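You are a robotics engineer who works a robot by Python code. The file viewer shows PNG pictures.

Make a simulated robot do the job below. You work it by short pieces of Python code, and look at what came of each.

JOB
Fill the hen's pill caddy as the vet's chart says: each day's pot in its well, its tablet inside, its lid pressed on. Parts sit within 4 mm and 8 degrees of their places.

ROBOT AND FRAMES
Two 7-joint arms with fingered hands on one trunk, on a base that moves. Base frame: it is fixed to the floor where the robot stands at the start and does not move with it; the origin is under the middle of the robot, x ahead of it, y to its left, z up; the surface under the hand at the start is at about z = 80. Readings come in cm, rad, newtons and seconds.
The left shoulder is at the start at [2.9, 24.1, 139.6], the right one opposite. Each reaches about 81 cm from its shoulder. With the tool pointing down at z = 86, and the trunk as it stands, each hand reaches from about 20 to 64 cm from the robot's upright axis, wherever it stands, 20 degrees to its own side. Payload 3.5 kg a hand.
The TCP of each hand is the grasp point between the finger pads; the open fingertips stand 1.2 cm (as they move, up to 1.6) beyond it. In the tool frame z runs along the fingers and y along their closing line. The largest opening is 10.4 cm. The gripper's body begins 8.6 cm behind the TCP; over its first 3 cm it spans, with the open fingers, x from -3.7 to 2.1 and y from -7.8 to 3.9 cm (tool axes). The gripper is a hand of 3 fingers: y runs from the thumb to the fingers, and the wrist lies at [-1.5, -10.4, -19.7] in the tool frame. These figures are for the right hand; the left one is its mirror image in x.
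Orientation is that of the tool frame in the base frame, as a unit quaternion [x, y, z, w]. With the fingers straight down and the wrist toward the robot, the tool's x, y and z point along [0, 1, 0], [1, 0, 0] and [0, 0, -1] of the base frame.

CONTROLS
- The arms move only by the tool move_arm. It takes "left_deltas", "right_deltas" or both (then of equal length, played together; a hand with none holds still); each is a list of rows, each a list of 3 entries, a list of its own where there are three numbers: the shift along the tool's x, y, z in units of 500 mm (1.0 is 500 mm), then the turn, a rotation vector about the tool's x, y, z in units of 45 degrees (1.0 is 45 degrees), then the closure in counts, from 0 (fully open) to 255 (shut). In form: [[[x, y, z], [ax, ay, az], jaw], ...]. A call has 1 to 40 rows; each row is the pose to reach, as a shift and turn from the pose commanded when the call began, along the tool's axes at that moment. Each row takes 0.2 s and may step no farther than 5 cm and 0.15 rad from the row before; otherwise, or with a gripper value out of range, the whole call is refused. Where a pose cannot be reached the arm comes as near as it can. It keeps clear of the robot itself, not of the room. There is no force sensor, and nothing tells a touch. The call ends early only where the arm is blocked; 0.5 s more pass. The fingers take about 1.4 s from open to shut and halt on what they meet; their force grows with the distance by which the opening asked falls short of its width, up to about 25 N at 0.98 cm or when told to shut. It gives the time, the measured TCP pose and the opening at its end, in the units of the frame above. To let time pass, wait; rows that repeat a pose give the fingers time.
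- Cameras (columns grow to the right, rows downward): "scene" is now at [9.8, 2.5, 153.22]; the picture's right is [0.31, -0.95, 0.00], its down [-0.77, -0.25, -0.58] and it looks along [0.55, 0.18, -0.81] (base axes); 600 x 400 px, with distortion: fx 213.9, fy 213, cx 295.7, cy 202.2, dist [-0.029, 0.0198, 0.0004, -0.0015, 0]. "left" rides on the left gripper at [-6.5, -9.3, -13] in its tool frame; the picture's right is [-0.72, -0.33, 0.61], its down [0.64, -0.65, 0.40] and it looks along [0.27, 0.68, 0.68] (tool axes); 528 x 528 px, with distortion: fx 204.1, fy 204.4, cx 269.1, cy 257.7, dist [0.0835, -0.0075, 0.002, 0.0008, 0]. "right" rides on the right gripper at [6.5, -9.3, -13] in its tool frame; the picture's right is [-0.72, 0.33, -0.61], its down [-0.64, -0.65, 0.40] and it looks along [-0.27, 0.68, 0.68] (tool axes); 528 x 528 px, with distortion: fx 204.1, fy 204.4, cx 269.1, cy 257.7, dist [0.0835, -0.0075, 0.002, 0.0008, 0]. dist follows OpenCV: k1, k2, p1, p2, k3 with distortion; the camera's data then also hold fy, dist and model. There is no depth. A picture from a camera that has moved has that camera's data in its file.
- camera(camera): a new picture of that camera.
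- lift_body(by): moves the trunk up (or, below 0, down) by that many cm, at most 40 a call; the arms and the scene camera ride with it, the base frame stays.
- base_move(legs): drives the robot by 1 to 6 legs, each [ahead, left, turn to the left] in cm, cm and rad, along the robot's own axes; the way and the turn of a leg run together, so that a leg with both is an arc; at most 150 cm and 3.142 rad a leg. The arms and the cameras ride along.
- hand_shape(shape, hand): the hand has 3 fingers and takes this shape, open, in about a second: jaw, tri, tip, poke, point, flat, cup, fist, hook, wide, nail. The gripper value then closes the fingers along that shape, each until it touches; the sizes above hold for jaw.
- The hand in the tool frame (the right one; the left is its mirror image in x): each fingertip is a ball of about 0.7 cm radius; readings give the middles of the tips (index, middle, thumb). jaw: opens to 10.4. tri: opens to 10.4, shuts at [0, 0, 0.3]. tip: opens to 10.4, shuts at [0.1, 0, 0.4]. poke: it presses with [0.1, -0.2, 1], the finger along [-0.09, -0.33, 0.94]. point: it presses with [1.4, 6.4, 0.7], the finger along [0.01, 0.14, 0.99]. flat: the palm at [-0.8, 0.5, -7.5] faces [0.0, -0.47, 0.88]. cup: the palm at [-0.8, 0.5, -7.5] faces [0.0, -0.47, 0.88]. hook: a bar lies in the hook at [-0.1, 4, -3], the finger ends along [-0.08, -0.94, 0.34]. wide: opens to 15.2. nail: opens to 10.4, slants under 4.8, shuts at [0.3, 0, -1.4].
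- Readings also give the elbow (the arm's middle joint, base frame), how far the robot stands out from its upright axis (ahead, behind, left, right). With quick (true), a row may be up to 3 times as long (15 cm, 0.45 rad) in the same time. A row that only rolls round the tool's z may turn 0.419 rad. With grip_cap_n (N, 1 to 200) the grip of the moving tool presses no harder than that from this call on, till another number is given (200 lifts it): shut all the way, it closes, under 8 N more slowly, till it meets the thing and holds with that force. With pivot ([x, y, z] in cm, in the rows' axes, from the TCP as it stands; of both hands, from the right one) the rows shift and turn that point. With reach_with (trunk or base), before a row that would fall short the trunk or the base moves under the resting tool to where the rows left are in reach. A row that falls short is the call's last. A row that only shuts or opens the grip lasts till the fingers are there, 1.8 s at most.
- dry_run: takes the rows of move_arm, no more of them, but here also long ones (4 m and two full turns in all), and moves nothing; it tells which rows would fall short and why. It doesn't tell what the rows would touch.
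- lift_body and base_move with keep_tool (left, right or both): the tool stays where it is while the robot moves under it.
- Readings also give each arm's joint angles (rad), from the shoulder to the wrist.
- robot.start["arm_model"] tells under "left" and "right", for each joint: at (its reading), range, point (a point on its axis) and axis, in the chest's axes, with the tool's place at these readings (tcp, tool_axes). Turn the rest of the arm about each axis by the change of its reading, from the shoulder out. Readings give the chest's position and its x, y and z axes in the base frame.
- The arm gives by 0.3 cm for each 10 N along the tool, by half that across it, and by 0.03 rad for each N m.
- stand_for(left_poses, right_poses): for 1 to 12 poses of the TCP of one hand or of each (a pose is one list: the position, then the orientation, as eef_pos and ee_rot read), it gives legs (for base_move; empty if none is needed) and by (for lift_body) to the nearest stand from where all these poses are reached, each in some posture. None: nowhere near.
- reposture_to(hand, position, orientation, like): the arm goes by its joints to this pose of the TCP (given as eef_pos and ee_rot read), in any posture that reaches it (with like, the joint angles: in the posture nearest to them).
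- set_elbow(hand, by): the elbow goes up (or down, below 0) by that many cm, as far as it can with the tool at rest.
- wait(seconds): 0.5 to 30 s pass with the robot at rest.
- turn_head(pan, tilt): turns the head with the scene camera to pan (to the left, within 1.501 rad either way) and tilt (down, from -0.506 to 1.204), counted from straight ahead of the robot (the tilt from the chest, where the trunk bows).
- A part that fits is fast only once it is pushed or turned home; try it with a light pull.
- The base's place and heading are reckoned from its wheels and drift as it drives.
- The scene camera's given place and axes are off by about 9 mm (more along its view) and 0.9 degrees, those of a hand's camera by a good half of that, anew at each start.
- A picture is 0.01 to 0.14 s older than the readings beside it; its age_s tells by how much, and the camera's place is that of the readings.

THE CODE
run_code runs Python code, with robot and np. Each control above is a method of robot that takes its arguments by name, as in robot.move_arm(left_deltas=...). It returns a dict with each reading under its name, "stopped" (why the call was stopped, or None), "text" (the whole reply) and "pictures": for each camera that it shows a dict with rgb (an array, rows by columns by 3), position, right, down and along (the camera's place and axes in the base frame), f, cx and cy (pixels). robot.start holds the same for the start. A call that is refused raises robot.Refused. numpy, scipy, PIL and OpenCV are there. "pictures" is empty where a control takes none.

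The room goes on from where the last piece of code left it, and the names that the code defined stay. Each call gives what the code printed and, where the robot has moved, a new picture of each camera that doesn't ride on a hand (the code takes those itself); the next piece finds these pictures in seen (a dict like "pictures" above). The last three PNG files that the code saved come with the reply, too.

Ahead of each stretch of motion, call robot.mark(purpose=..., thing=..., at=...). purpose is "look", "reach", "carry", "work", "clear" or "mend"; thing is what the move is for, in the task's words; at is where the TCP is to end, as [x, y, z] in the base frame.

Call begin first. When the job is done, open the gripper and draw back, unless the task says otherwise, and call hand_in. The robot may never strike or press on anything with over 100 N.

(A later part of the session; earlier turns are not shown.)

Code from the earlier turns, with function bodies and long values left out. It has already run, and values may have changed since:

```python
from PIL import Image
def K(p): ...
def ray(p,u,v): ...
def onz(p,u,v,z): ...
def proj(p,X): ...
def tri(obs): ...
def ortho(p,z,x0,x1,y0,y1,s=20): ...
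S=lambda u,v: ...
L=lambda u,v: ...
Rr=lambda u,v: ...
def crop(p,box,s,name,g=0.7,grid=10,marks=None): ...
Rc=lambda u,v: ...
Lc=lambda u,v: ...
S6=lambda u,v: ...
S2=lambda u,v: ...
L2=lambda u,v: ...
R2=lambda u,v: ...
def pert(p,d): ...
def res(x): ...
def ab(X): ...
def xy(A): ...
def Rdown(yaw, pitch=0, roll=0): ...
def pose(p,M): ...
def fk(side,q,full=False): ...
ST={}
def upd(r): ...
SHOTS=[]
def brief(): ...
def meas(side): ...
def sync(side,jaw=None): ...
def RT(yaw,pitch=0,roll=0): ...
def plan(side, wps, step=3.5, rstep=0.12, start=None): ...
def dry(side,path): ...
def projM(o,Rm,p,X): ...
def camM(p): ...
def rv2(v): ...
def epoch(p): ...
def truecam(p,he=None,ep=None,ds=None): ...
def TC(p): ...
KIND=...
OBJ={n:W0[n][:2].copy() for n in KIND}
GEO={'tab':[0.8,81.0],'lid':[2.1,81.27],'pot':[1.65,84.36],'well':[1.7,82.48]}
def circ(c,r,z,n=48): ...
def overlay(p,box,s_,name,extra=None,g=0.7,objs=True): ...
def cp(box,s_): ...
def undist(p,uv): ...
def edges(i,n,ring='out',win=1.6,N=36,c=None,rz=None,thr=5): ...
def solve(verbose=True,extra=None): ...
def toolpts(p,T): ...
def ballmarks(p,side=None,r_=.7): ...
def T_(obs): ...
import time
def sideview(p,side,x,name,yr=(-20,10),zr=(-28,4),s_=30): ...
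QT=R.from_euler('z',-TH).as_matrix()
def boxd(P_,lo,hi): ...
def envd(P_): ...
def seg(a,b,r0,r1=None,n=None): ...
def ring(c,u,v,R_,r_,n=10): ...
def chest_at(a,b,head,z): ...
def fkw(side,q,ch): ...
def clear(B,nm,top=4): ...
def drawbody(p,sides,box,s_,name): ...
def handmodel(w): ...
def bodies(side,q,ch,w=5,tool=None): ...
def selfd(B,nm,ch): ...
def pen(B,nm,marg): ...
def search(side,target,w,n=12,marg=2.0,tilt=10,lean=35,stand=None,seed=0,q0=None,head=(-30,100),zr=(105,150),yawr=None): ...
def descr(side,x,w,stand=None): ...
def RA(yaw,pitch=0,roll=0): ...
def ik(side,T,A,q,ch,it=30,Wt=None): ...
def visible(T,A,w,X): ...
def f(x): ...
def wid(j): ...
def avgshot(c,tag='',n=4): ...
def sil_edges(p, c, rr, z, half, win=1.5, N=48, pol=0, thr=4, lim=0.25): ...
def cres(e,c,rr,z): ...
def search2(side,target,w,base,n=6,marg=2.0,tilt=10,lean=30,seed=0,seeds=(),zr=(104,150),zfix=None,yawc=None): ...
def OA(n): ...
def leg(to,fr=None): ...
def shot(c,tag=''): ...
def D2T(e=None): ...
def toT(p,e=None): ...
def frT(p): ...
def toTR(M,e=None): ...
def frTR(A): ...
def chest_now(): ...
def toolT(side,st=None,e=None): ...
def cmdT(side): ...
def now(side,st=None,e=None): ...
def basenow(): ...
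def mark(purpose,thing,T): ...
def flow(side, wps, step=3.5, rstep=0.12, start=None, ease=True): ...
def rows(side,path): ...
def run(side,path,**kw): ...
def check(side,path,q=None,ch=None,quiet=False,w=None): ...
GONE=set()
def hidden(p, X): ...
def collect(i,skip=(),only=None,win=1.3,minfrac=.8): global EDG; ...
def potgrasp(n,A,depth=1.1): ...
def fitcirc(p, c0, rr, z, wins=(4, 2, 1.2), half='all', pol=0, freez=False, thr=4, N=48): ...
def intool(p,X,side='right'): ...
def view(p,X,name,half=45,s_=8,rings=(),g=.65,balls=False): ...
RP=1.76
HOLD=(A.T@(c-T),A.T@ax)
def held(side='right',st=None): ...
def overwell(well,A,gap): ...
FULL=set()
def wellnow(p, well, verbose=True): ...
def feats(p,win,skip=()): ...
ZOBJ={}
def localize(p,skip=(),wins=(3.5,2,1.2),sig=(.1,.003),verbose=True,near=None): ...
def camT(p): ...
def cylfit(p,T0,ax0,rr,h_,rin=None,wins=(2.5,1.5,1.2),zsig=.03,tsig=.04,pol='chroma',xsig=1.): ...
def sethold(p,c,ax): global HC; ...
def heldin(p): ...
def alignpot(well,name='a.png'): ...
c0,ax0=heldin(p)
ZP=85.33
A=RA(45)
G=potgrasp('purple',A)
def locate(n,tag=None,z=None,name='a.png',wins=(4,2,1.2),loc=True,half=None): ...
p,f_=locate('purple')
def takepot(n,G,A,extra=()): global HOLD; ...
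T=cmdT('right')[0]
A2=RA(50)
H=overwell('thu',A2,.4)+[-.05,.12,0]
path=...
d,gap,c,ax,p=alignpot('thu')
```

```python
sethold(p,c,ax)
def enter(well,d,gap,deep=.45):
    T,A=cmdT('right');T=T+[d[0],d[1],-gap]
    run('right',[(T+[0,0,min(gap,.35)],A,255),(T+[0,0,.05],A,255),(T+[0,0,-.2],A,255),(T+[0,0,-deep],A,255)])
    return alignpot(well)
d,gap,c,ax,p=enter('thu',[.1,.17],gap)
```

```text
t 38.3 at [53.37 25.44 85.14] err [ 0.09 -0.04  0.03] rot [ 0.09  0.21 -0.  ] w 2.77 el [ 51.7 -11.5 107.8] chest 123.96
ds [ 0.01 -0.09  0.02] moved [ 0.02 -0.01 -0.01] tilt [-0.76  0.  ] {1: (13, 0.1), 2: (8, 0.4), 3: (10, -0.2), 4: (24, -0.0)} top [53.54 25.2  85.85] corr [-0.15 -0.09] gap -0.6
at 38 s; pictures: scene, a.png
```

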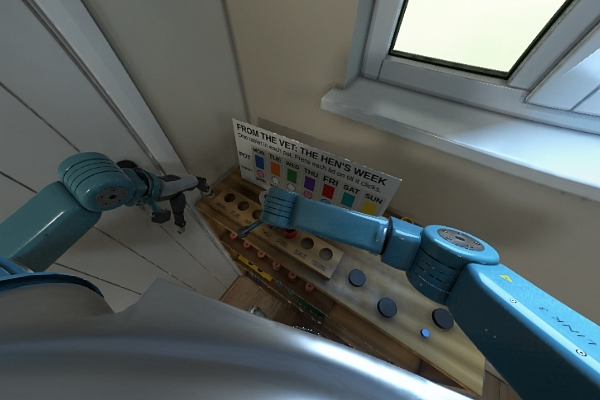

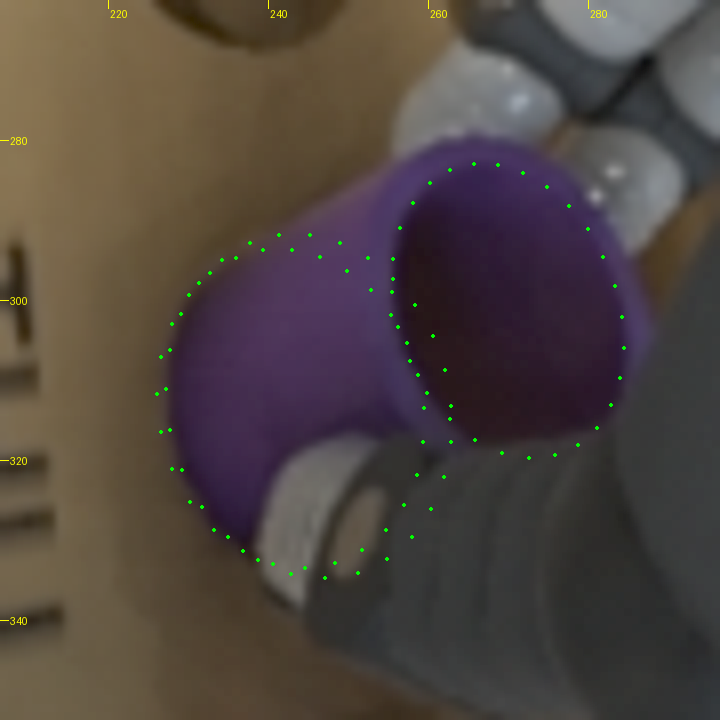

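```python
def seat(well,c,thing,nxt,step=4):
    T,A=cmdT('right');d=np.clip((OA(well)-c[:2])*.7,-.1,.1);T=T+[d[0],d[1],ZP-c[2]-.08]
    run('right',[((T+cmdT('right')[0])/2,A,255),(T,A,255)])
    mark('clear',thing,T+nxt)
    run('right',[(T,A,150)]+flow('right',[(T+[0,0,2.6],A,135),(T+nxt,A,130)],step=2.4,start=(T,A,150)))
    GONE.add(well);FULL.add(well)
    p=avgshot('right',well+' placed');localize(p,skip=[well],near=OA(well),verbose=False)
    f_=fitcirc(p,OA(well),GEO['pot'][0],ZP);print('placed',f_,fitcirc(p,OA(well),GEO['pot'][0],ZP,freez=True),'well',OA(well))
    n='p_'+well;KIND[n]='pot';OBJ[n]=(QT.T@f_[0])[:2];ZOBJ[n]=ZP
    view(p,np.r_[OA(well),84],'a.png',half=45,rings=[(OA(well),*GEO['well']),(OA(well),GEO['pot'][0],ZP)])
seat('thu',c,'purple pot',np.array([0,-3,4.5]))
T=cmdT('right')[0]
for yaw,le in((70,-10),(78,-12),(85,-15)):
    A=RA(yaw,0,le);G=potgrasp('yellow',A)
    path=flow('right',[(T+[1,-16,1.5],RA(55),130),([63,-11,90],RA(yaw-5,0,le*.6),130),(G+[-2,-.5,4],A,130),(G+[0,0,2.4],A,130),(G,A,130)],step=4);check('right',path)
```

```text
t 39.2 at [53.16 25.34 84.52] err [-0.06 -0.07  0.01] rot [ 0.09  0.21 -0.  ] w 2.78 el [ 51.7 -11.2 107.3] chest 123.97
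t 41.4 at [53.19 22.28 88.99] err [-0.03 -0.13 -0.02] rot [0.15 0.06 0.11] w 4.99 el [ 54.  -14.  108.4] chest 123.84
placed (array([53.41, 25.09, 85.33]), 48, 0.1) (array([53.43, 25.11, 85.29]), 48, 0.1) well [53.45 25.12]
14 rows; [('middle-wall', (2.3, 12)), ('wrist-sill', (2.6, 12)), ('tip-wall', (2.7, 12)), ('palm-wall', (3.4, 12))] lim 0.18 (4, 7) ikerr 0.0 self 4.7 q [ 1.28  0.8  -1.71  1.63  1.03 -0.53  0.05] el [ 56.6 -39.7 114.5]
14 rows; [('wrist-sill', (2.3, 12)), ('tip-wall', (3.1, 12)), ('middle-wall', (3.1, 12)), ('forearm-sill', (3.2, 12))] lim 0.2 (4, 7) ikerr 0.0 self 4.7 q [ 1.32  0.8  -1.76  1.6   1.2  -0.47 -0.21] el [ 56.9 -39.6 115.2]
14 rows; [('wrist-sill', (2.5, 12)), ('forearm-sill', (3.0, 12)), ('index-chart', (3.2, 10)), ('tip-wall', (3.5, 12))] lim 0.2 (4, 6) ikerr 0.0 self 4.7 q [ 1.35  0.8  -1.81  1.59  1.32 -0.42 -0.42] el [ 57.  -39.6 115.7]
at 41 s; pictures: scene, a.png
```

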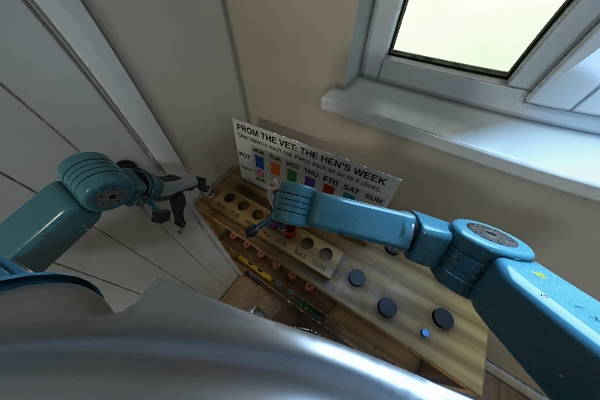

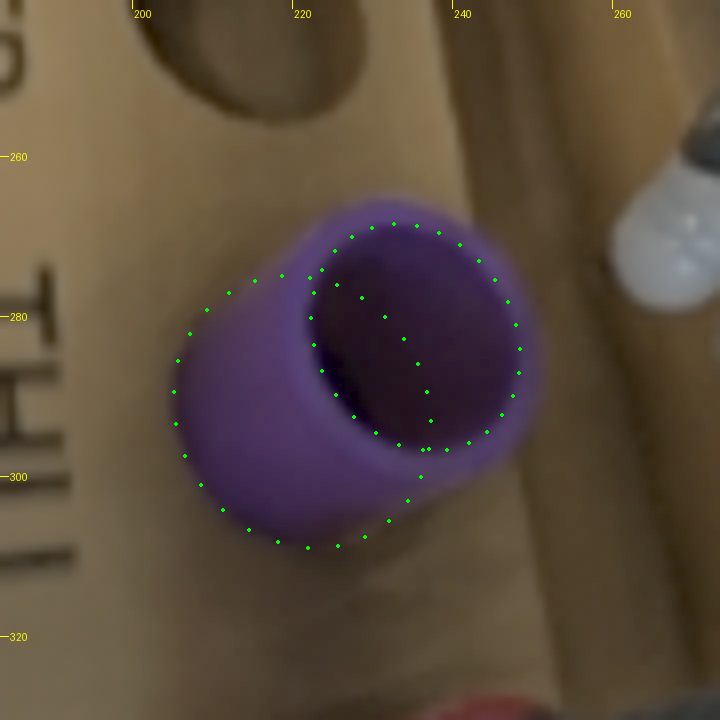

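```python
A=RA(82,0,-14);G=potgrasp('yellow',A,1.2)
path=flow('right',[(T+[1,-16,1.5],RA(55),130),([63,-12,90],RA(77,0,-8),130),(G+[-2,-.5,4],A,130),(G+[0,0,2.5],A,130)],step=4);check('right',path)
mark('reach','yellow pot',G);run('right',path)
p,f_=locate('yellow');overlay(p,(130,130,380,380),4,'b.png',g=.55)
print(clear(*now('right')[:2]))
```

```text
14 rows; [('wrist-sill', (1.9, 13)), ('forearm-sill', (3.0, 13)), ('tip-wall', (3.3, 13)), ('middle-wall', (3.4, 13))] lim 0.19 (4, 7) ikerr 0.0 self 4.6 q [ 1.38  0.83 -1.77  1.66  1.26 -0.5  -0.3 ] el [ 56.9 -40.3 116.6]
t 44.6 at [74.12 -8.25 85.61] err [-0.06 -0.12 -0.16] rot [ 0.1   0.32 -0.19] w 4.99 el [ 57.  -40.2 116.7] chest 123.8
ds [-0.01  0.01  0.04  0.05 -0.   -0.09] yellow map [74.47 -8.09] seen (array([74.43, -8.13, 84.16]), 42, 0.1)
[(('wrist', 'sill'), 2.0), (('forearm', 'sill'), 3.0), (('tip', 'wall'), 3.4), (('middle', 'wall'), 3.5)]
at 45 s; pictures: scene, a.png, b.png
```

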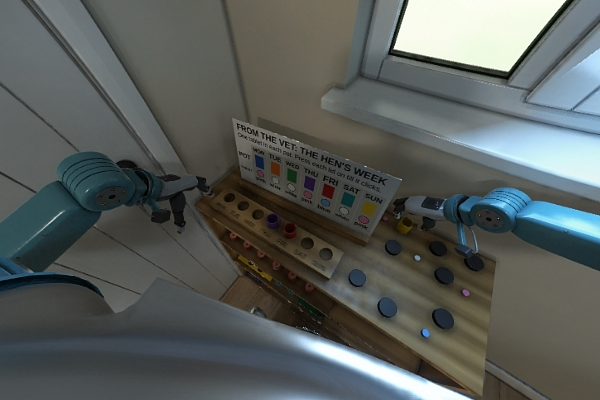

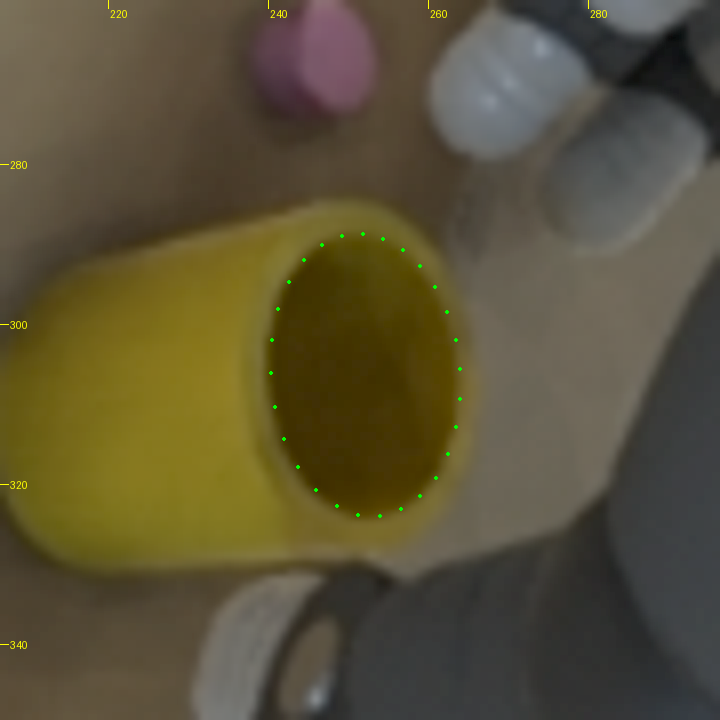

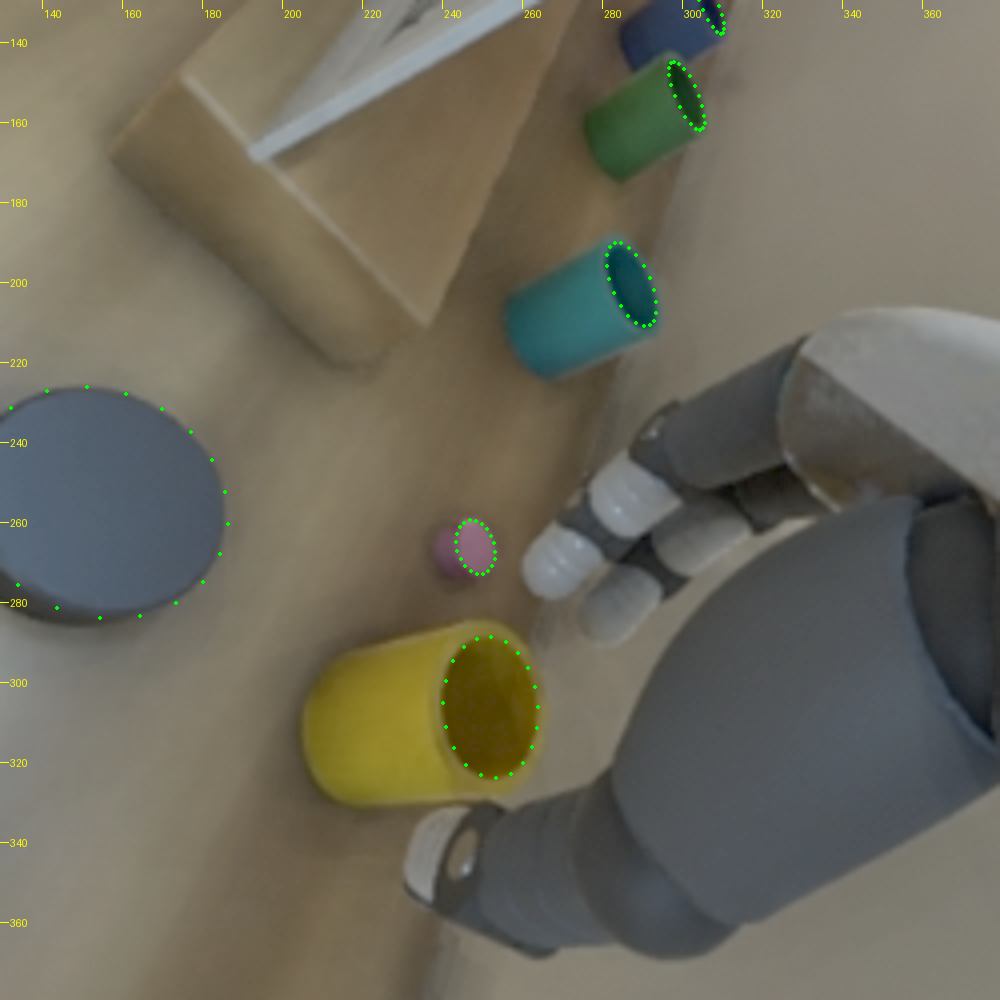

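```python
pyel=p
PCOL=[125,105,20]
takepot('yellow',G,A)
assert 2.3<ST['right_gripper_width']<3.4
T=cmdT('right')[0];A2=RA(58,0,-14);H=overwell('sun',A2,.45)+[-.03,.15,0]
path=flow('right',[(T+[-.3,0,2.2],A,255),(T+[-7,-2.5,4.5],A,255),([58,-4,88.5],RA(65,0,-14),255),(H+[.3,-1.5,1.8],A2,255),(H,A2,255)],step=4);check('right',path,w=3)
mark('carry','yellow pot',overwell('sun',A2,-1.2));run('right',path)
d,gap,c,ax,p=alignpot('sun')
```

```text
t 46.8 at [74.23 -8.34 83.35] err [ 0.05 -0.21  0.08] rot [ 0.09  0.21 -0.19] w 2.82 el [ 57.  -39.5 115.2] chest 123.79
ds [-0.08 -0.04  0.  ] pot [74.44 -8.28 84.17] map [74.47 -8.09] tilt [-0.42  0.61] {1: (10, -0.11), 2: (19, -0.07), 3: (9, 0.7), 4: (27, -0.03)} in tool [-0.49 -0.12 -0.81] [[0.65, 2.09, 0.32], [-1.02, 2.19, 0.36], [0.07, -2.18, 0.3]]
10 rows; [('wrist-sill', (2.2, 0)), ('middle-chart', (3.1, 4)), ('forearm-sill', (3.3, 0)), ('tip-wall', (3.8, 0))] lim 0.21 (4, 5) ikerr 0.0 self 5.8 q [ 1.02  0.28 -1.63  2.04  0.24 -1.47  0.94] el [ 55.1 -25.6 105.3]
t 49.3 at [53.32  7.59 86.02] err [-0.06 -0.04  0.02] rot [ 0.05  0.25 -0.04] w 0.02 el [ 54.9 -25.7 105.1] chest 123.85
ds [-0.01 -0.1   0.1 ] moved [ 0.1  -0.15  0.  ] tilt [0.97 0.79] {2: (2, -0.6), 3: (1, -0.17), 4: (7, 0.04)} top [53.78  7.18 86.88] corr [-0.13  0.11] gap 0.43
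at 52 s; pictures: scene, b.png, a.png
```

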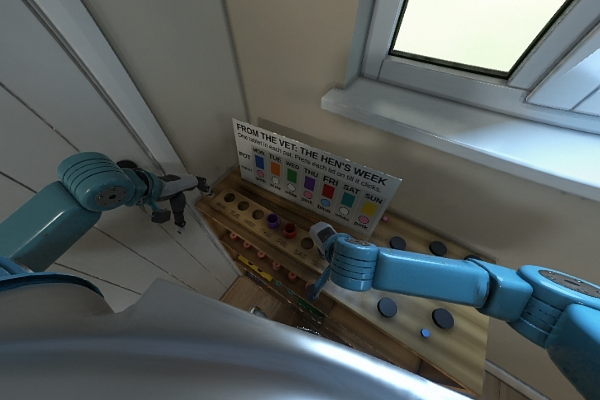

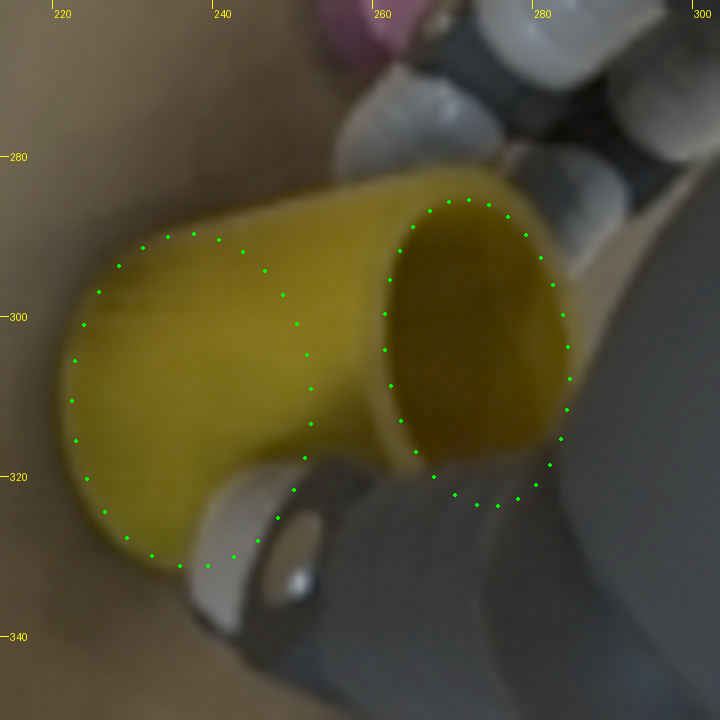

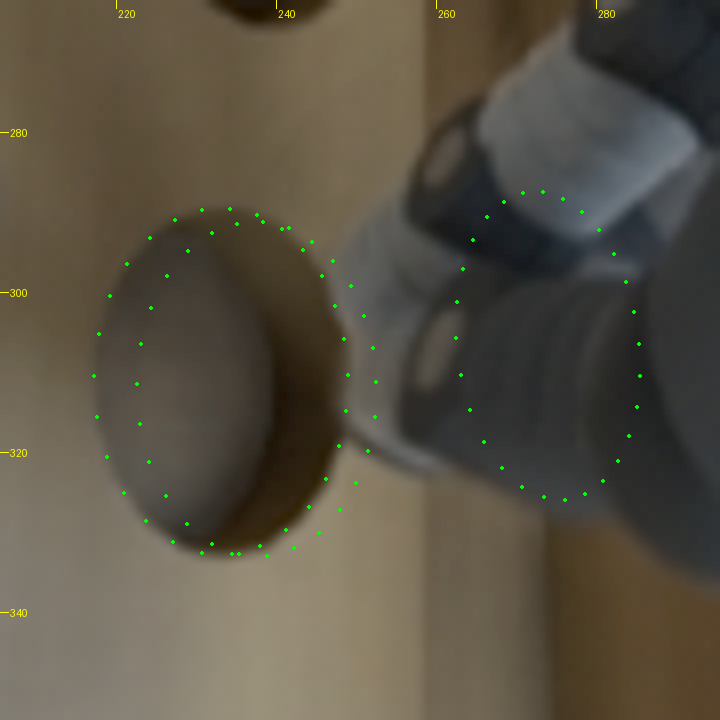

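```python
pr=avgshot('right','lost',2);ps=avgshot('scene','lost',3);pl=avgshot('left','lost',2)
crop(pr,(0,0,528,528),2,'r.png',grid=50,g=.6);crop(pl,(0,0,528,528),2,'l.png',grid=50,g=.6);crop(ps,(180,130,560,400),3,'s.png',grid=50,g=.6)
```

```text
at 57 s; pictures: r.png, l.png, s.png
```

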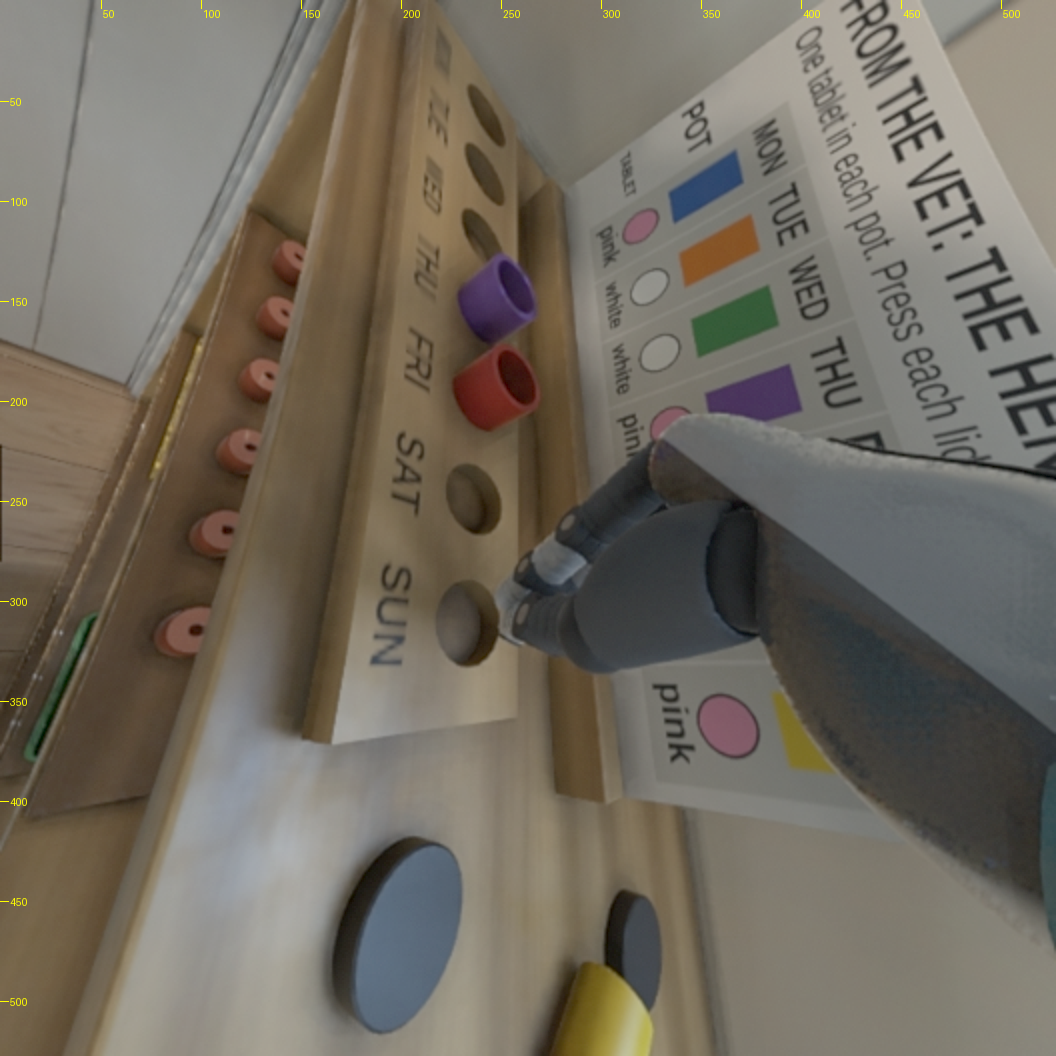

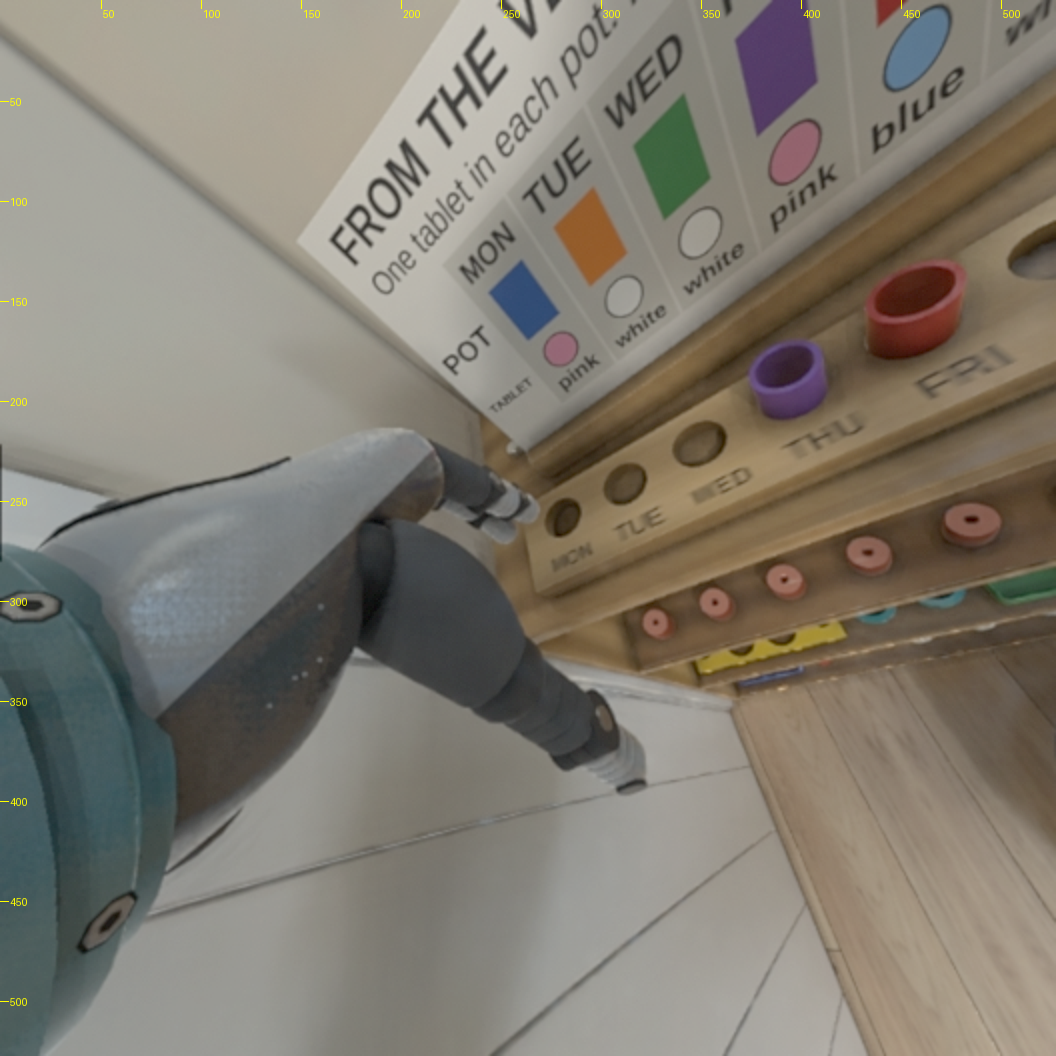

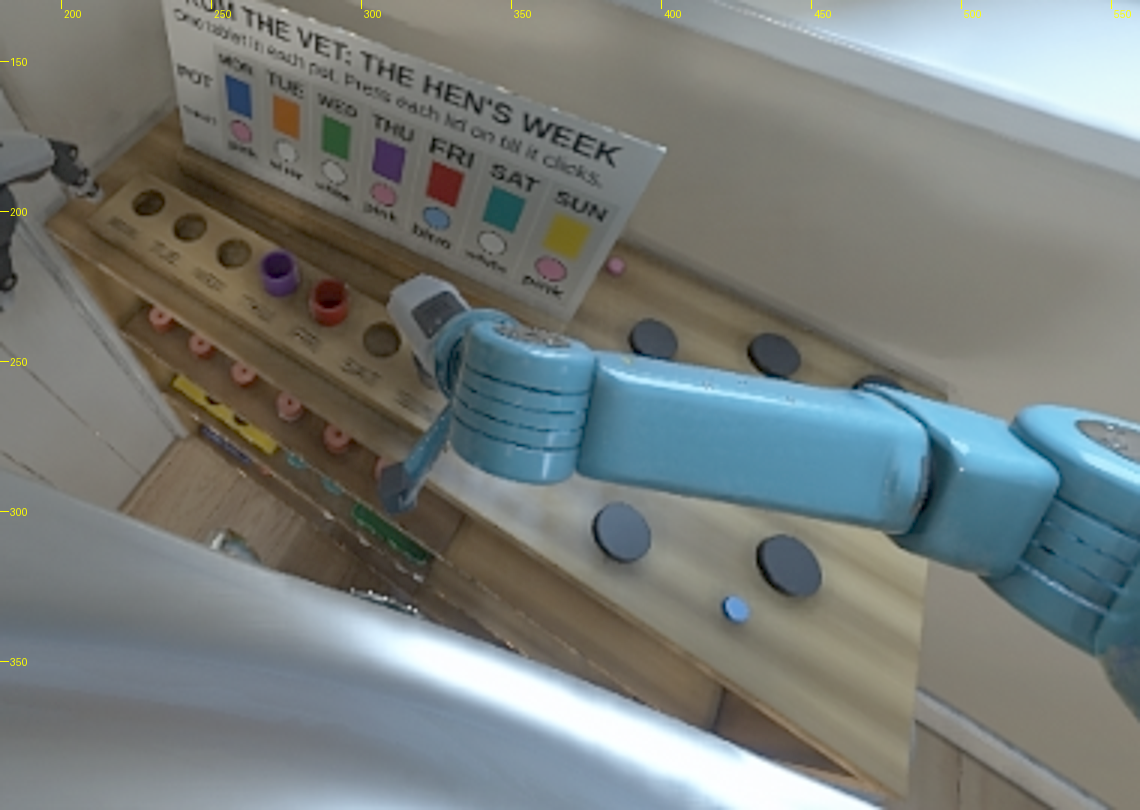

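```python
p1=SHOTS[-4];p2=pr;p3=avgshot('right','lost2',1);time.sleep(1.5);p4=avgshot('right','lost3',1)
ims=[]
for p in(p1,p2,p3,p4):
    print(p['tag'],p['st']['time_s']);ims.append(np.clip((p['rgb'][430:528,250:360]/255.)**.6*255,0,255).astype(np.uint8))
Image.fromarray(np.vstack([np.hstack(ims[:2]),np.hstack(ims[2:])])).resize((1100,980),Image.BICUBIC).save('a.png')
def onT(p,u,v,z): return QT@onz(TC(p),u,v,z)
for z in(80.2,81.9,83.7,84.2): print(z,onT(pr,297,481,z),onT(pr,326,512,z),onT(pr,277,527,z))
print('white at left',onT(pl,256.3,223.3,80.7))
crop(pl,(230,195,290,255),12,'b.png')
```

```text
over sun 49.3
lost 49.3
lost2 49.3
lost3 49.3
80.2 [65.16 -7.96 80.2 ] [ 70.42 -12.06  80.2 ] [61.75 -9.45 80.2 ]
81.9 [62.68 -6.63 81.9 ] [ 67.4 -10.3  81.9] [59.63 -7.97 81.9 ]
83.7 [60.06 -5.21 83.7 ] [64.21 -8.45 83.7 ] [57.38 -6.39 83.7 ]
84.2 [59.34 -4.82 84.2 ] [63.32 -7.93 84.2 ] [56.75 -5.96 84.2 ]
white at left [66.   47.97 80.7 ]
at 61 s; pictures: a.png, b.png
```

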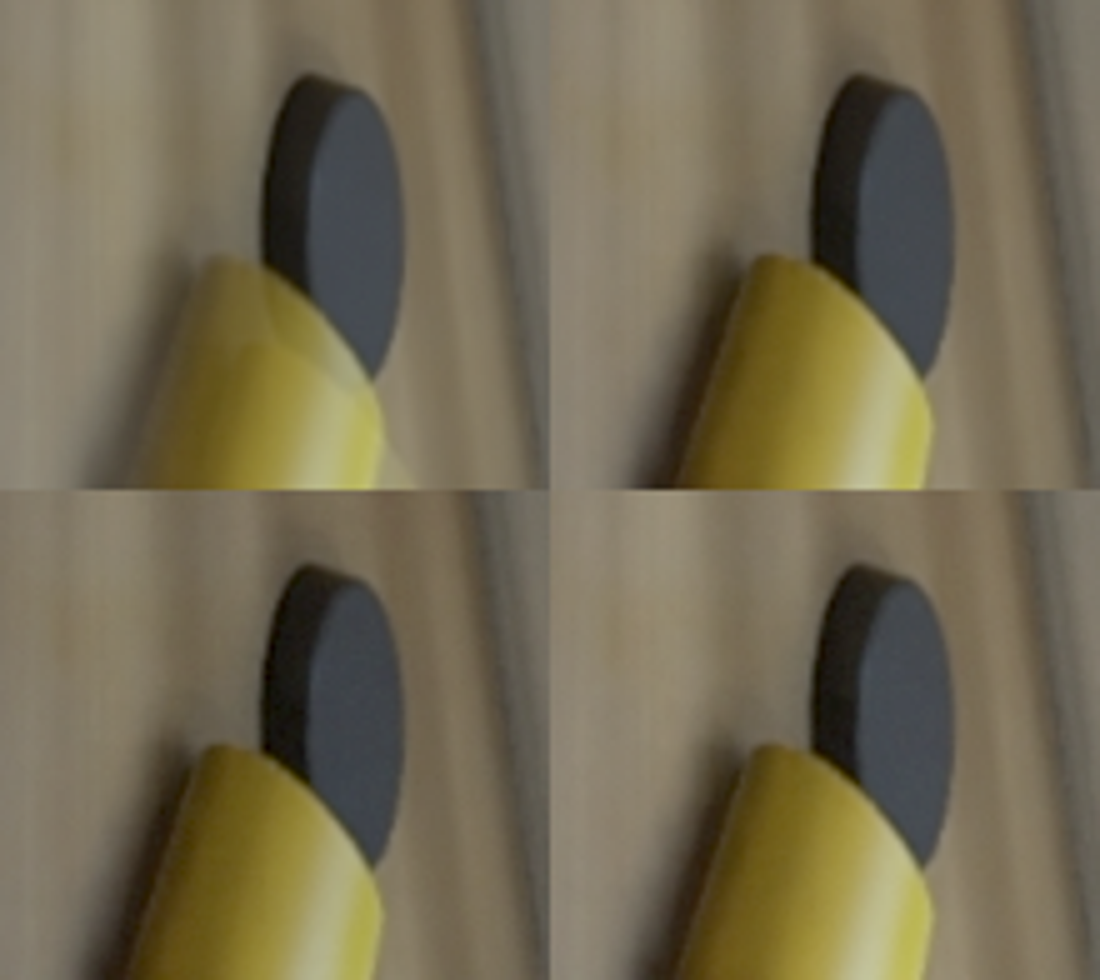

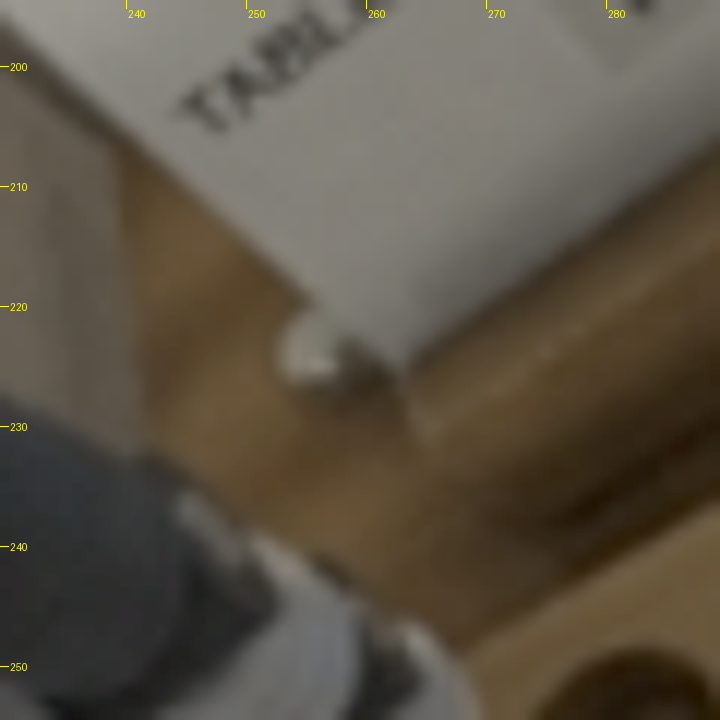

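```python
T,A=cmdT('right');Tg=np.array([60,-8.5,93.])
path=flow('right',[(T+[.5,-2,3.5],A,200),(Tg,RA(55),125)],step=3.5);check('right',path)
mark('mend','yellow pot',Tg);run('right',path)
pr=avgshot('right','lying',3);localize(pr,skip=['lidD']);ps=avgshot('scene','lying',3)
overlay(pr,(100,200,400,500),4,'r.png');crop(ps,(330,190,470,330),7,'s.png',grid=20,g=.6)
```

```text
7 rows; [('middle-chart', (3.5, 5)), ('index-chart', (4.3, 5)), ('tip-chart', (4.5, 4)), ('palm-chart', (5.8, 4))] lim 0.15 (4, 4) ikerr 0.0 self 5.8 q [ 1.08  1.02 -1.35  2.34  0.75 -1.05  0.7 ] el [ 52.2 -45.7 114. ]
t 63.6 at [59.96 -8.52 93.02] err [-0.04 -0.02  0.02] rot [-0.08 -0.21  0.19] w 4.94 el [ 51.6 -45.9 114.3] chest 123.83
loc [ 0.04 -0.04 -0.03  0.01 -0.09  0.  ] ['lidA 0.39', 'lidB 0.23', 'lidE 0.10', 'lidF 0.19', 'sun 0.10', 'sat 0.12', 'p_fri 0.42', 'p_thu 0.35']
at 64 s; pictures: scene, r.png, s.png
```

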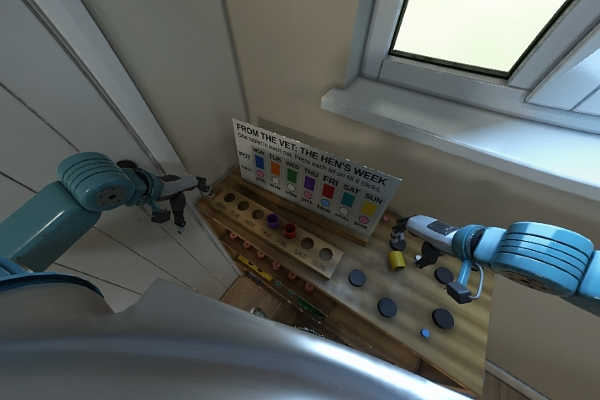

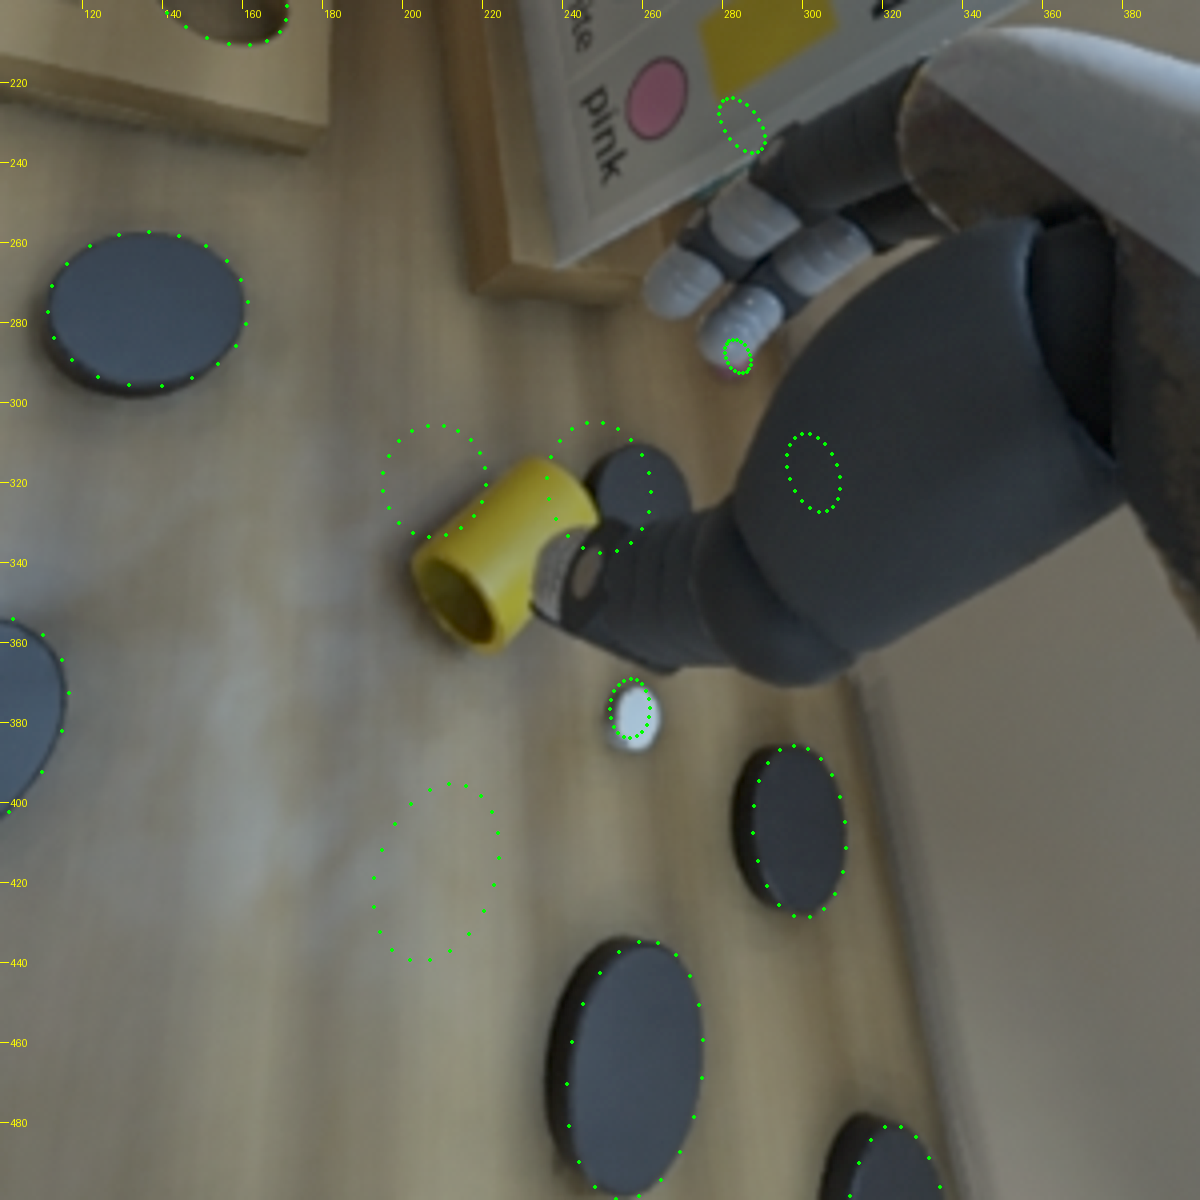

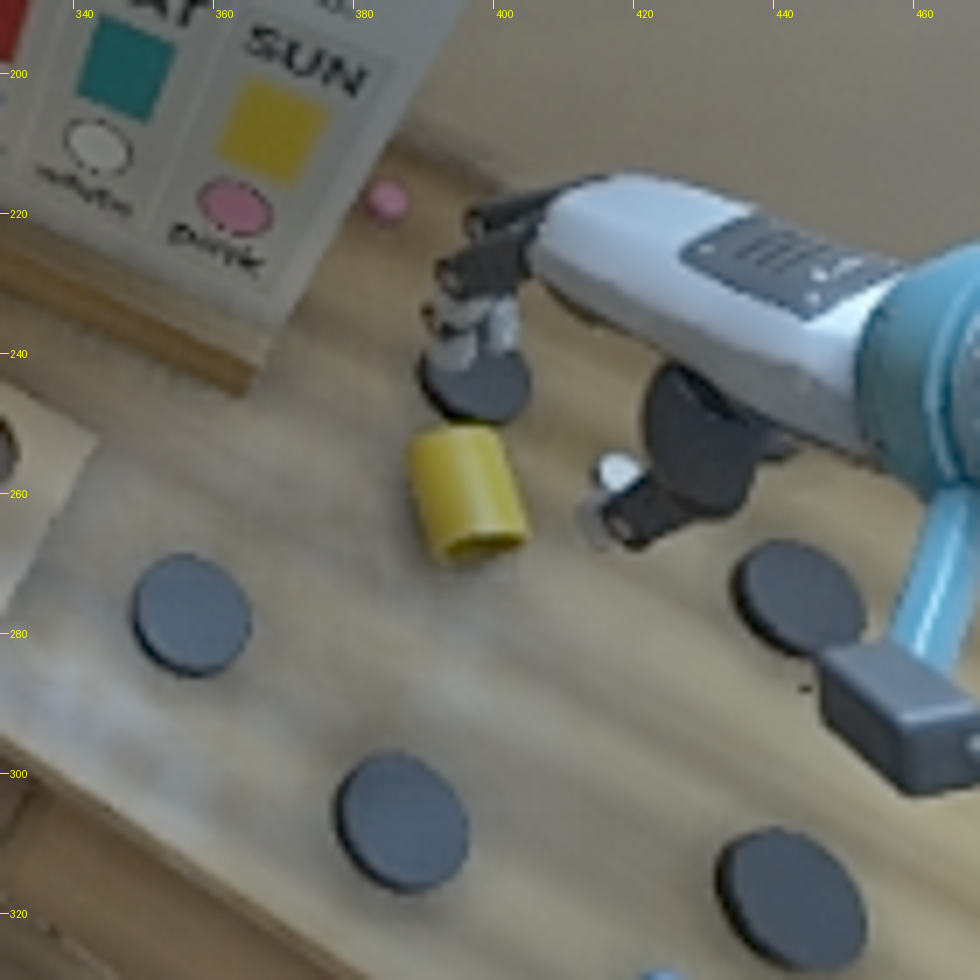

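```python
ZT=GEO['pot'][1]-4.0
def ringpts(c,ax,rr,n=28):
    u=np.cross(ax,[.1,.2,1.]);u/=np.linalg.norm(u);v=np.cross(ax,u);t=np.arange(n)[:,None]*2*np.pi/n;return c+rr*(np.cos(t)*u+np.sin(t)*v)
m=onT(pr,*cp((100,200),4)(457,600),ZT+RP);print('mouth',m)
best=None
for ph in range(190,240,6):
    ax0=np.array([np.cos(np.radians(ph)),np.sin(np.radians(ph)),0]);PCOL=[125,105,20]
    c,ax,info=cylfit(pr,m,ax0,RP,4.0,GEO['pot'][0],wins=(3,2,1.2),tsig=.1)
    n=sum(v[0] for v in info.values())
    if best is None or n>best[0]: best=(n,c,ax,info)
_,c,ax,info=best;print(c,ax,np.degrees(np.arctan2(ax[1],ax[0])),info);YM,YAX=c,ax
ex=np.concatenate([ringpts(c,ax,RP),ringpts(c-4*ax,ax,RP),ringpts(c,ax,1.43)])@QT
localize(ps,skip=['lidD','white'])
overlay(pr,(185,295,285,395),10,'a.png',extra=ex,objs=False);overlay(ps,(370,225,430,285),14,'b.png',extra=ex,objs=False)
for n,c0 in(('lidD',[68.2,-7.9]),('white',[67.5,-14.7])):
    k=KIND[n];f_=fitcirc(pr,c0,*GEO[k],half='far' if k=='lid' else 'all',pol=1 if k=='lid' else 0);print(n,f_,fitcirc(ps,c0,*GEO[k],half='far' if k=='lid' else 'all',pol=1 if k=='lid' else 0))
    if f_: OBJ[n]=(QT.T@f_[0])[:2]
drawbody(ps,['right'],(360,190,500,330),7,'c.png')
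```

```text
mouth [ 61.04 -10.89  81.92]
[ 61.04 -10.91  81.91] [-0.81 -0.58  0.01] -144.54587915175554 {1: (13, -0.25), 2: (14, -0.06), 3: (15, 0.72), 4: (48, 0.03)}
loc [ 0.04 -0.04 -0.01 -0.03 -0.05  0.01] ['pinkF 0.10', 'blue 0.10', 'lidA 0.10', 'lidB 0.20', 'lidC 0.10', 'sun 0.10', 'sat 0.10', 'wed 0.10', 'tue 0.10', 'mon 0.10', 'p_fri 0.10', 'p_thu 0.20']
lidD None (array([68.54, -8.56, 81.19]), 9, 0.09)
white (array([ 67.56, -14.76,  80.88]), 48, 0.11) None
at 64 s; pictures: a.png, b.png, c.png
```

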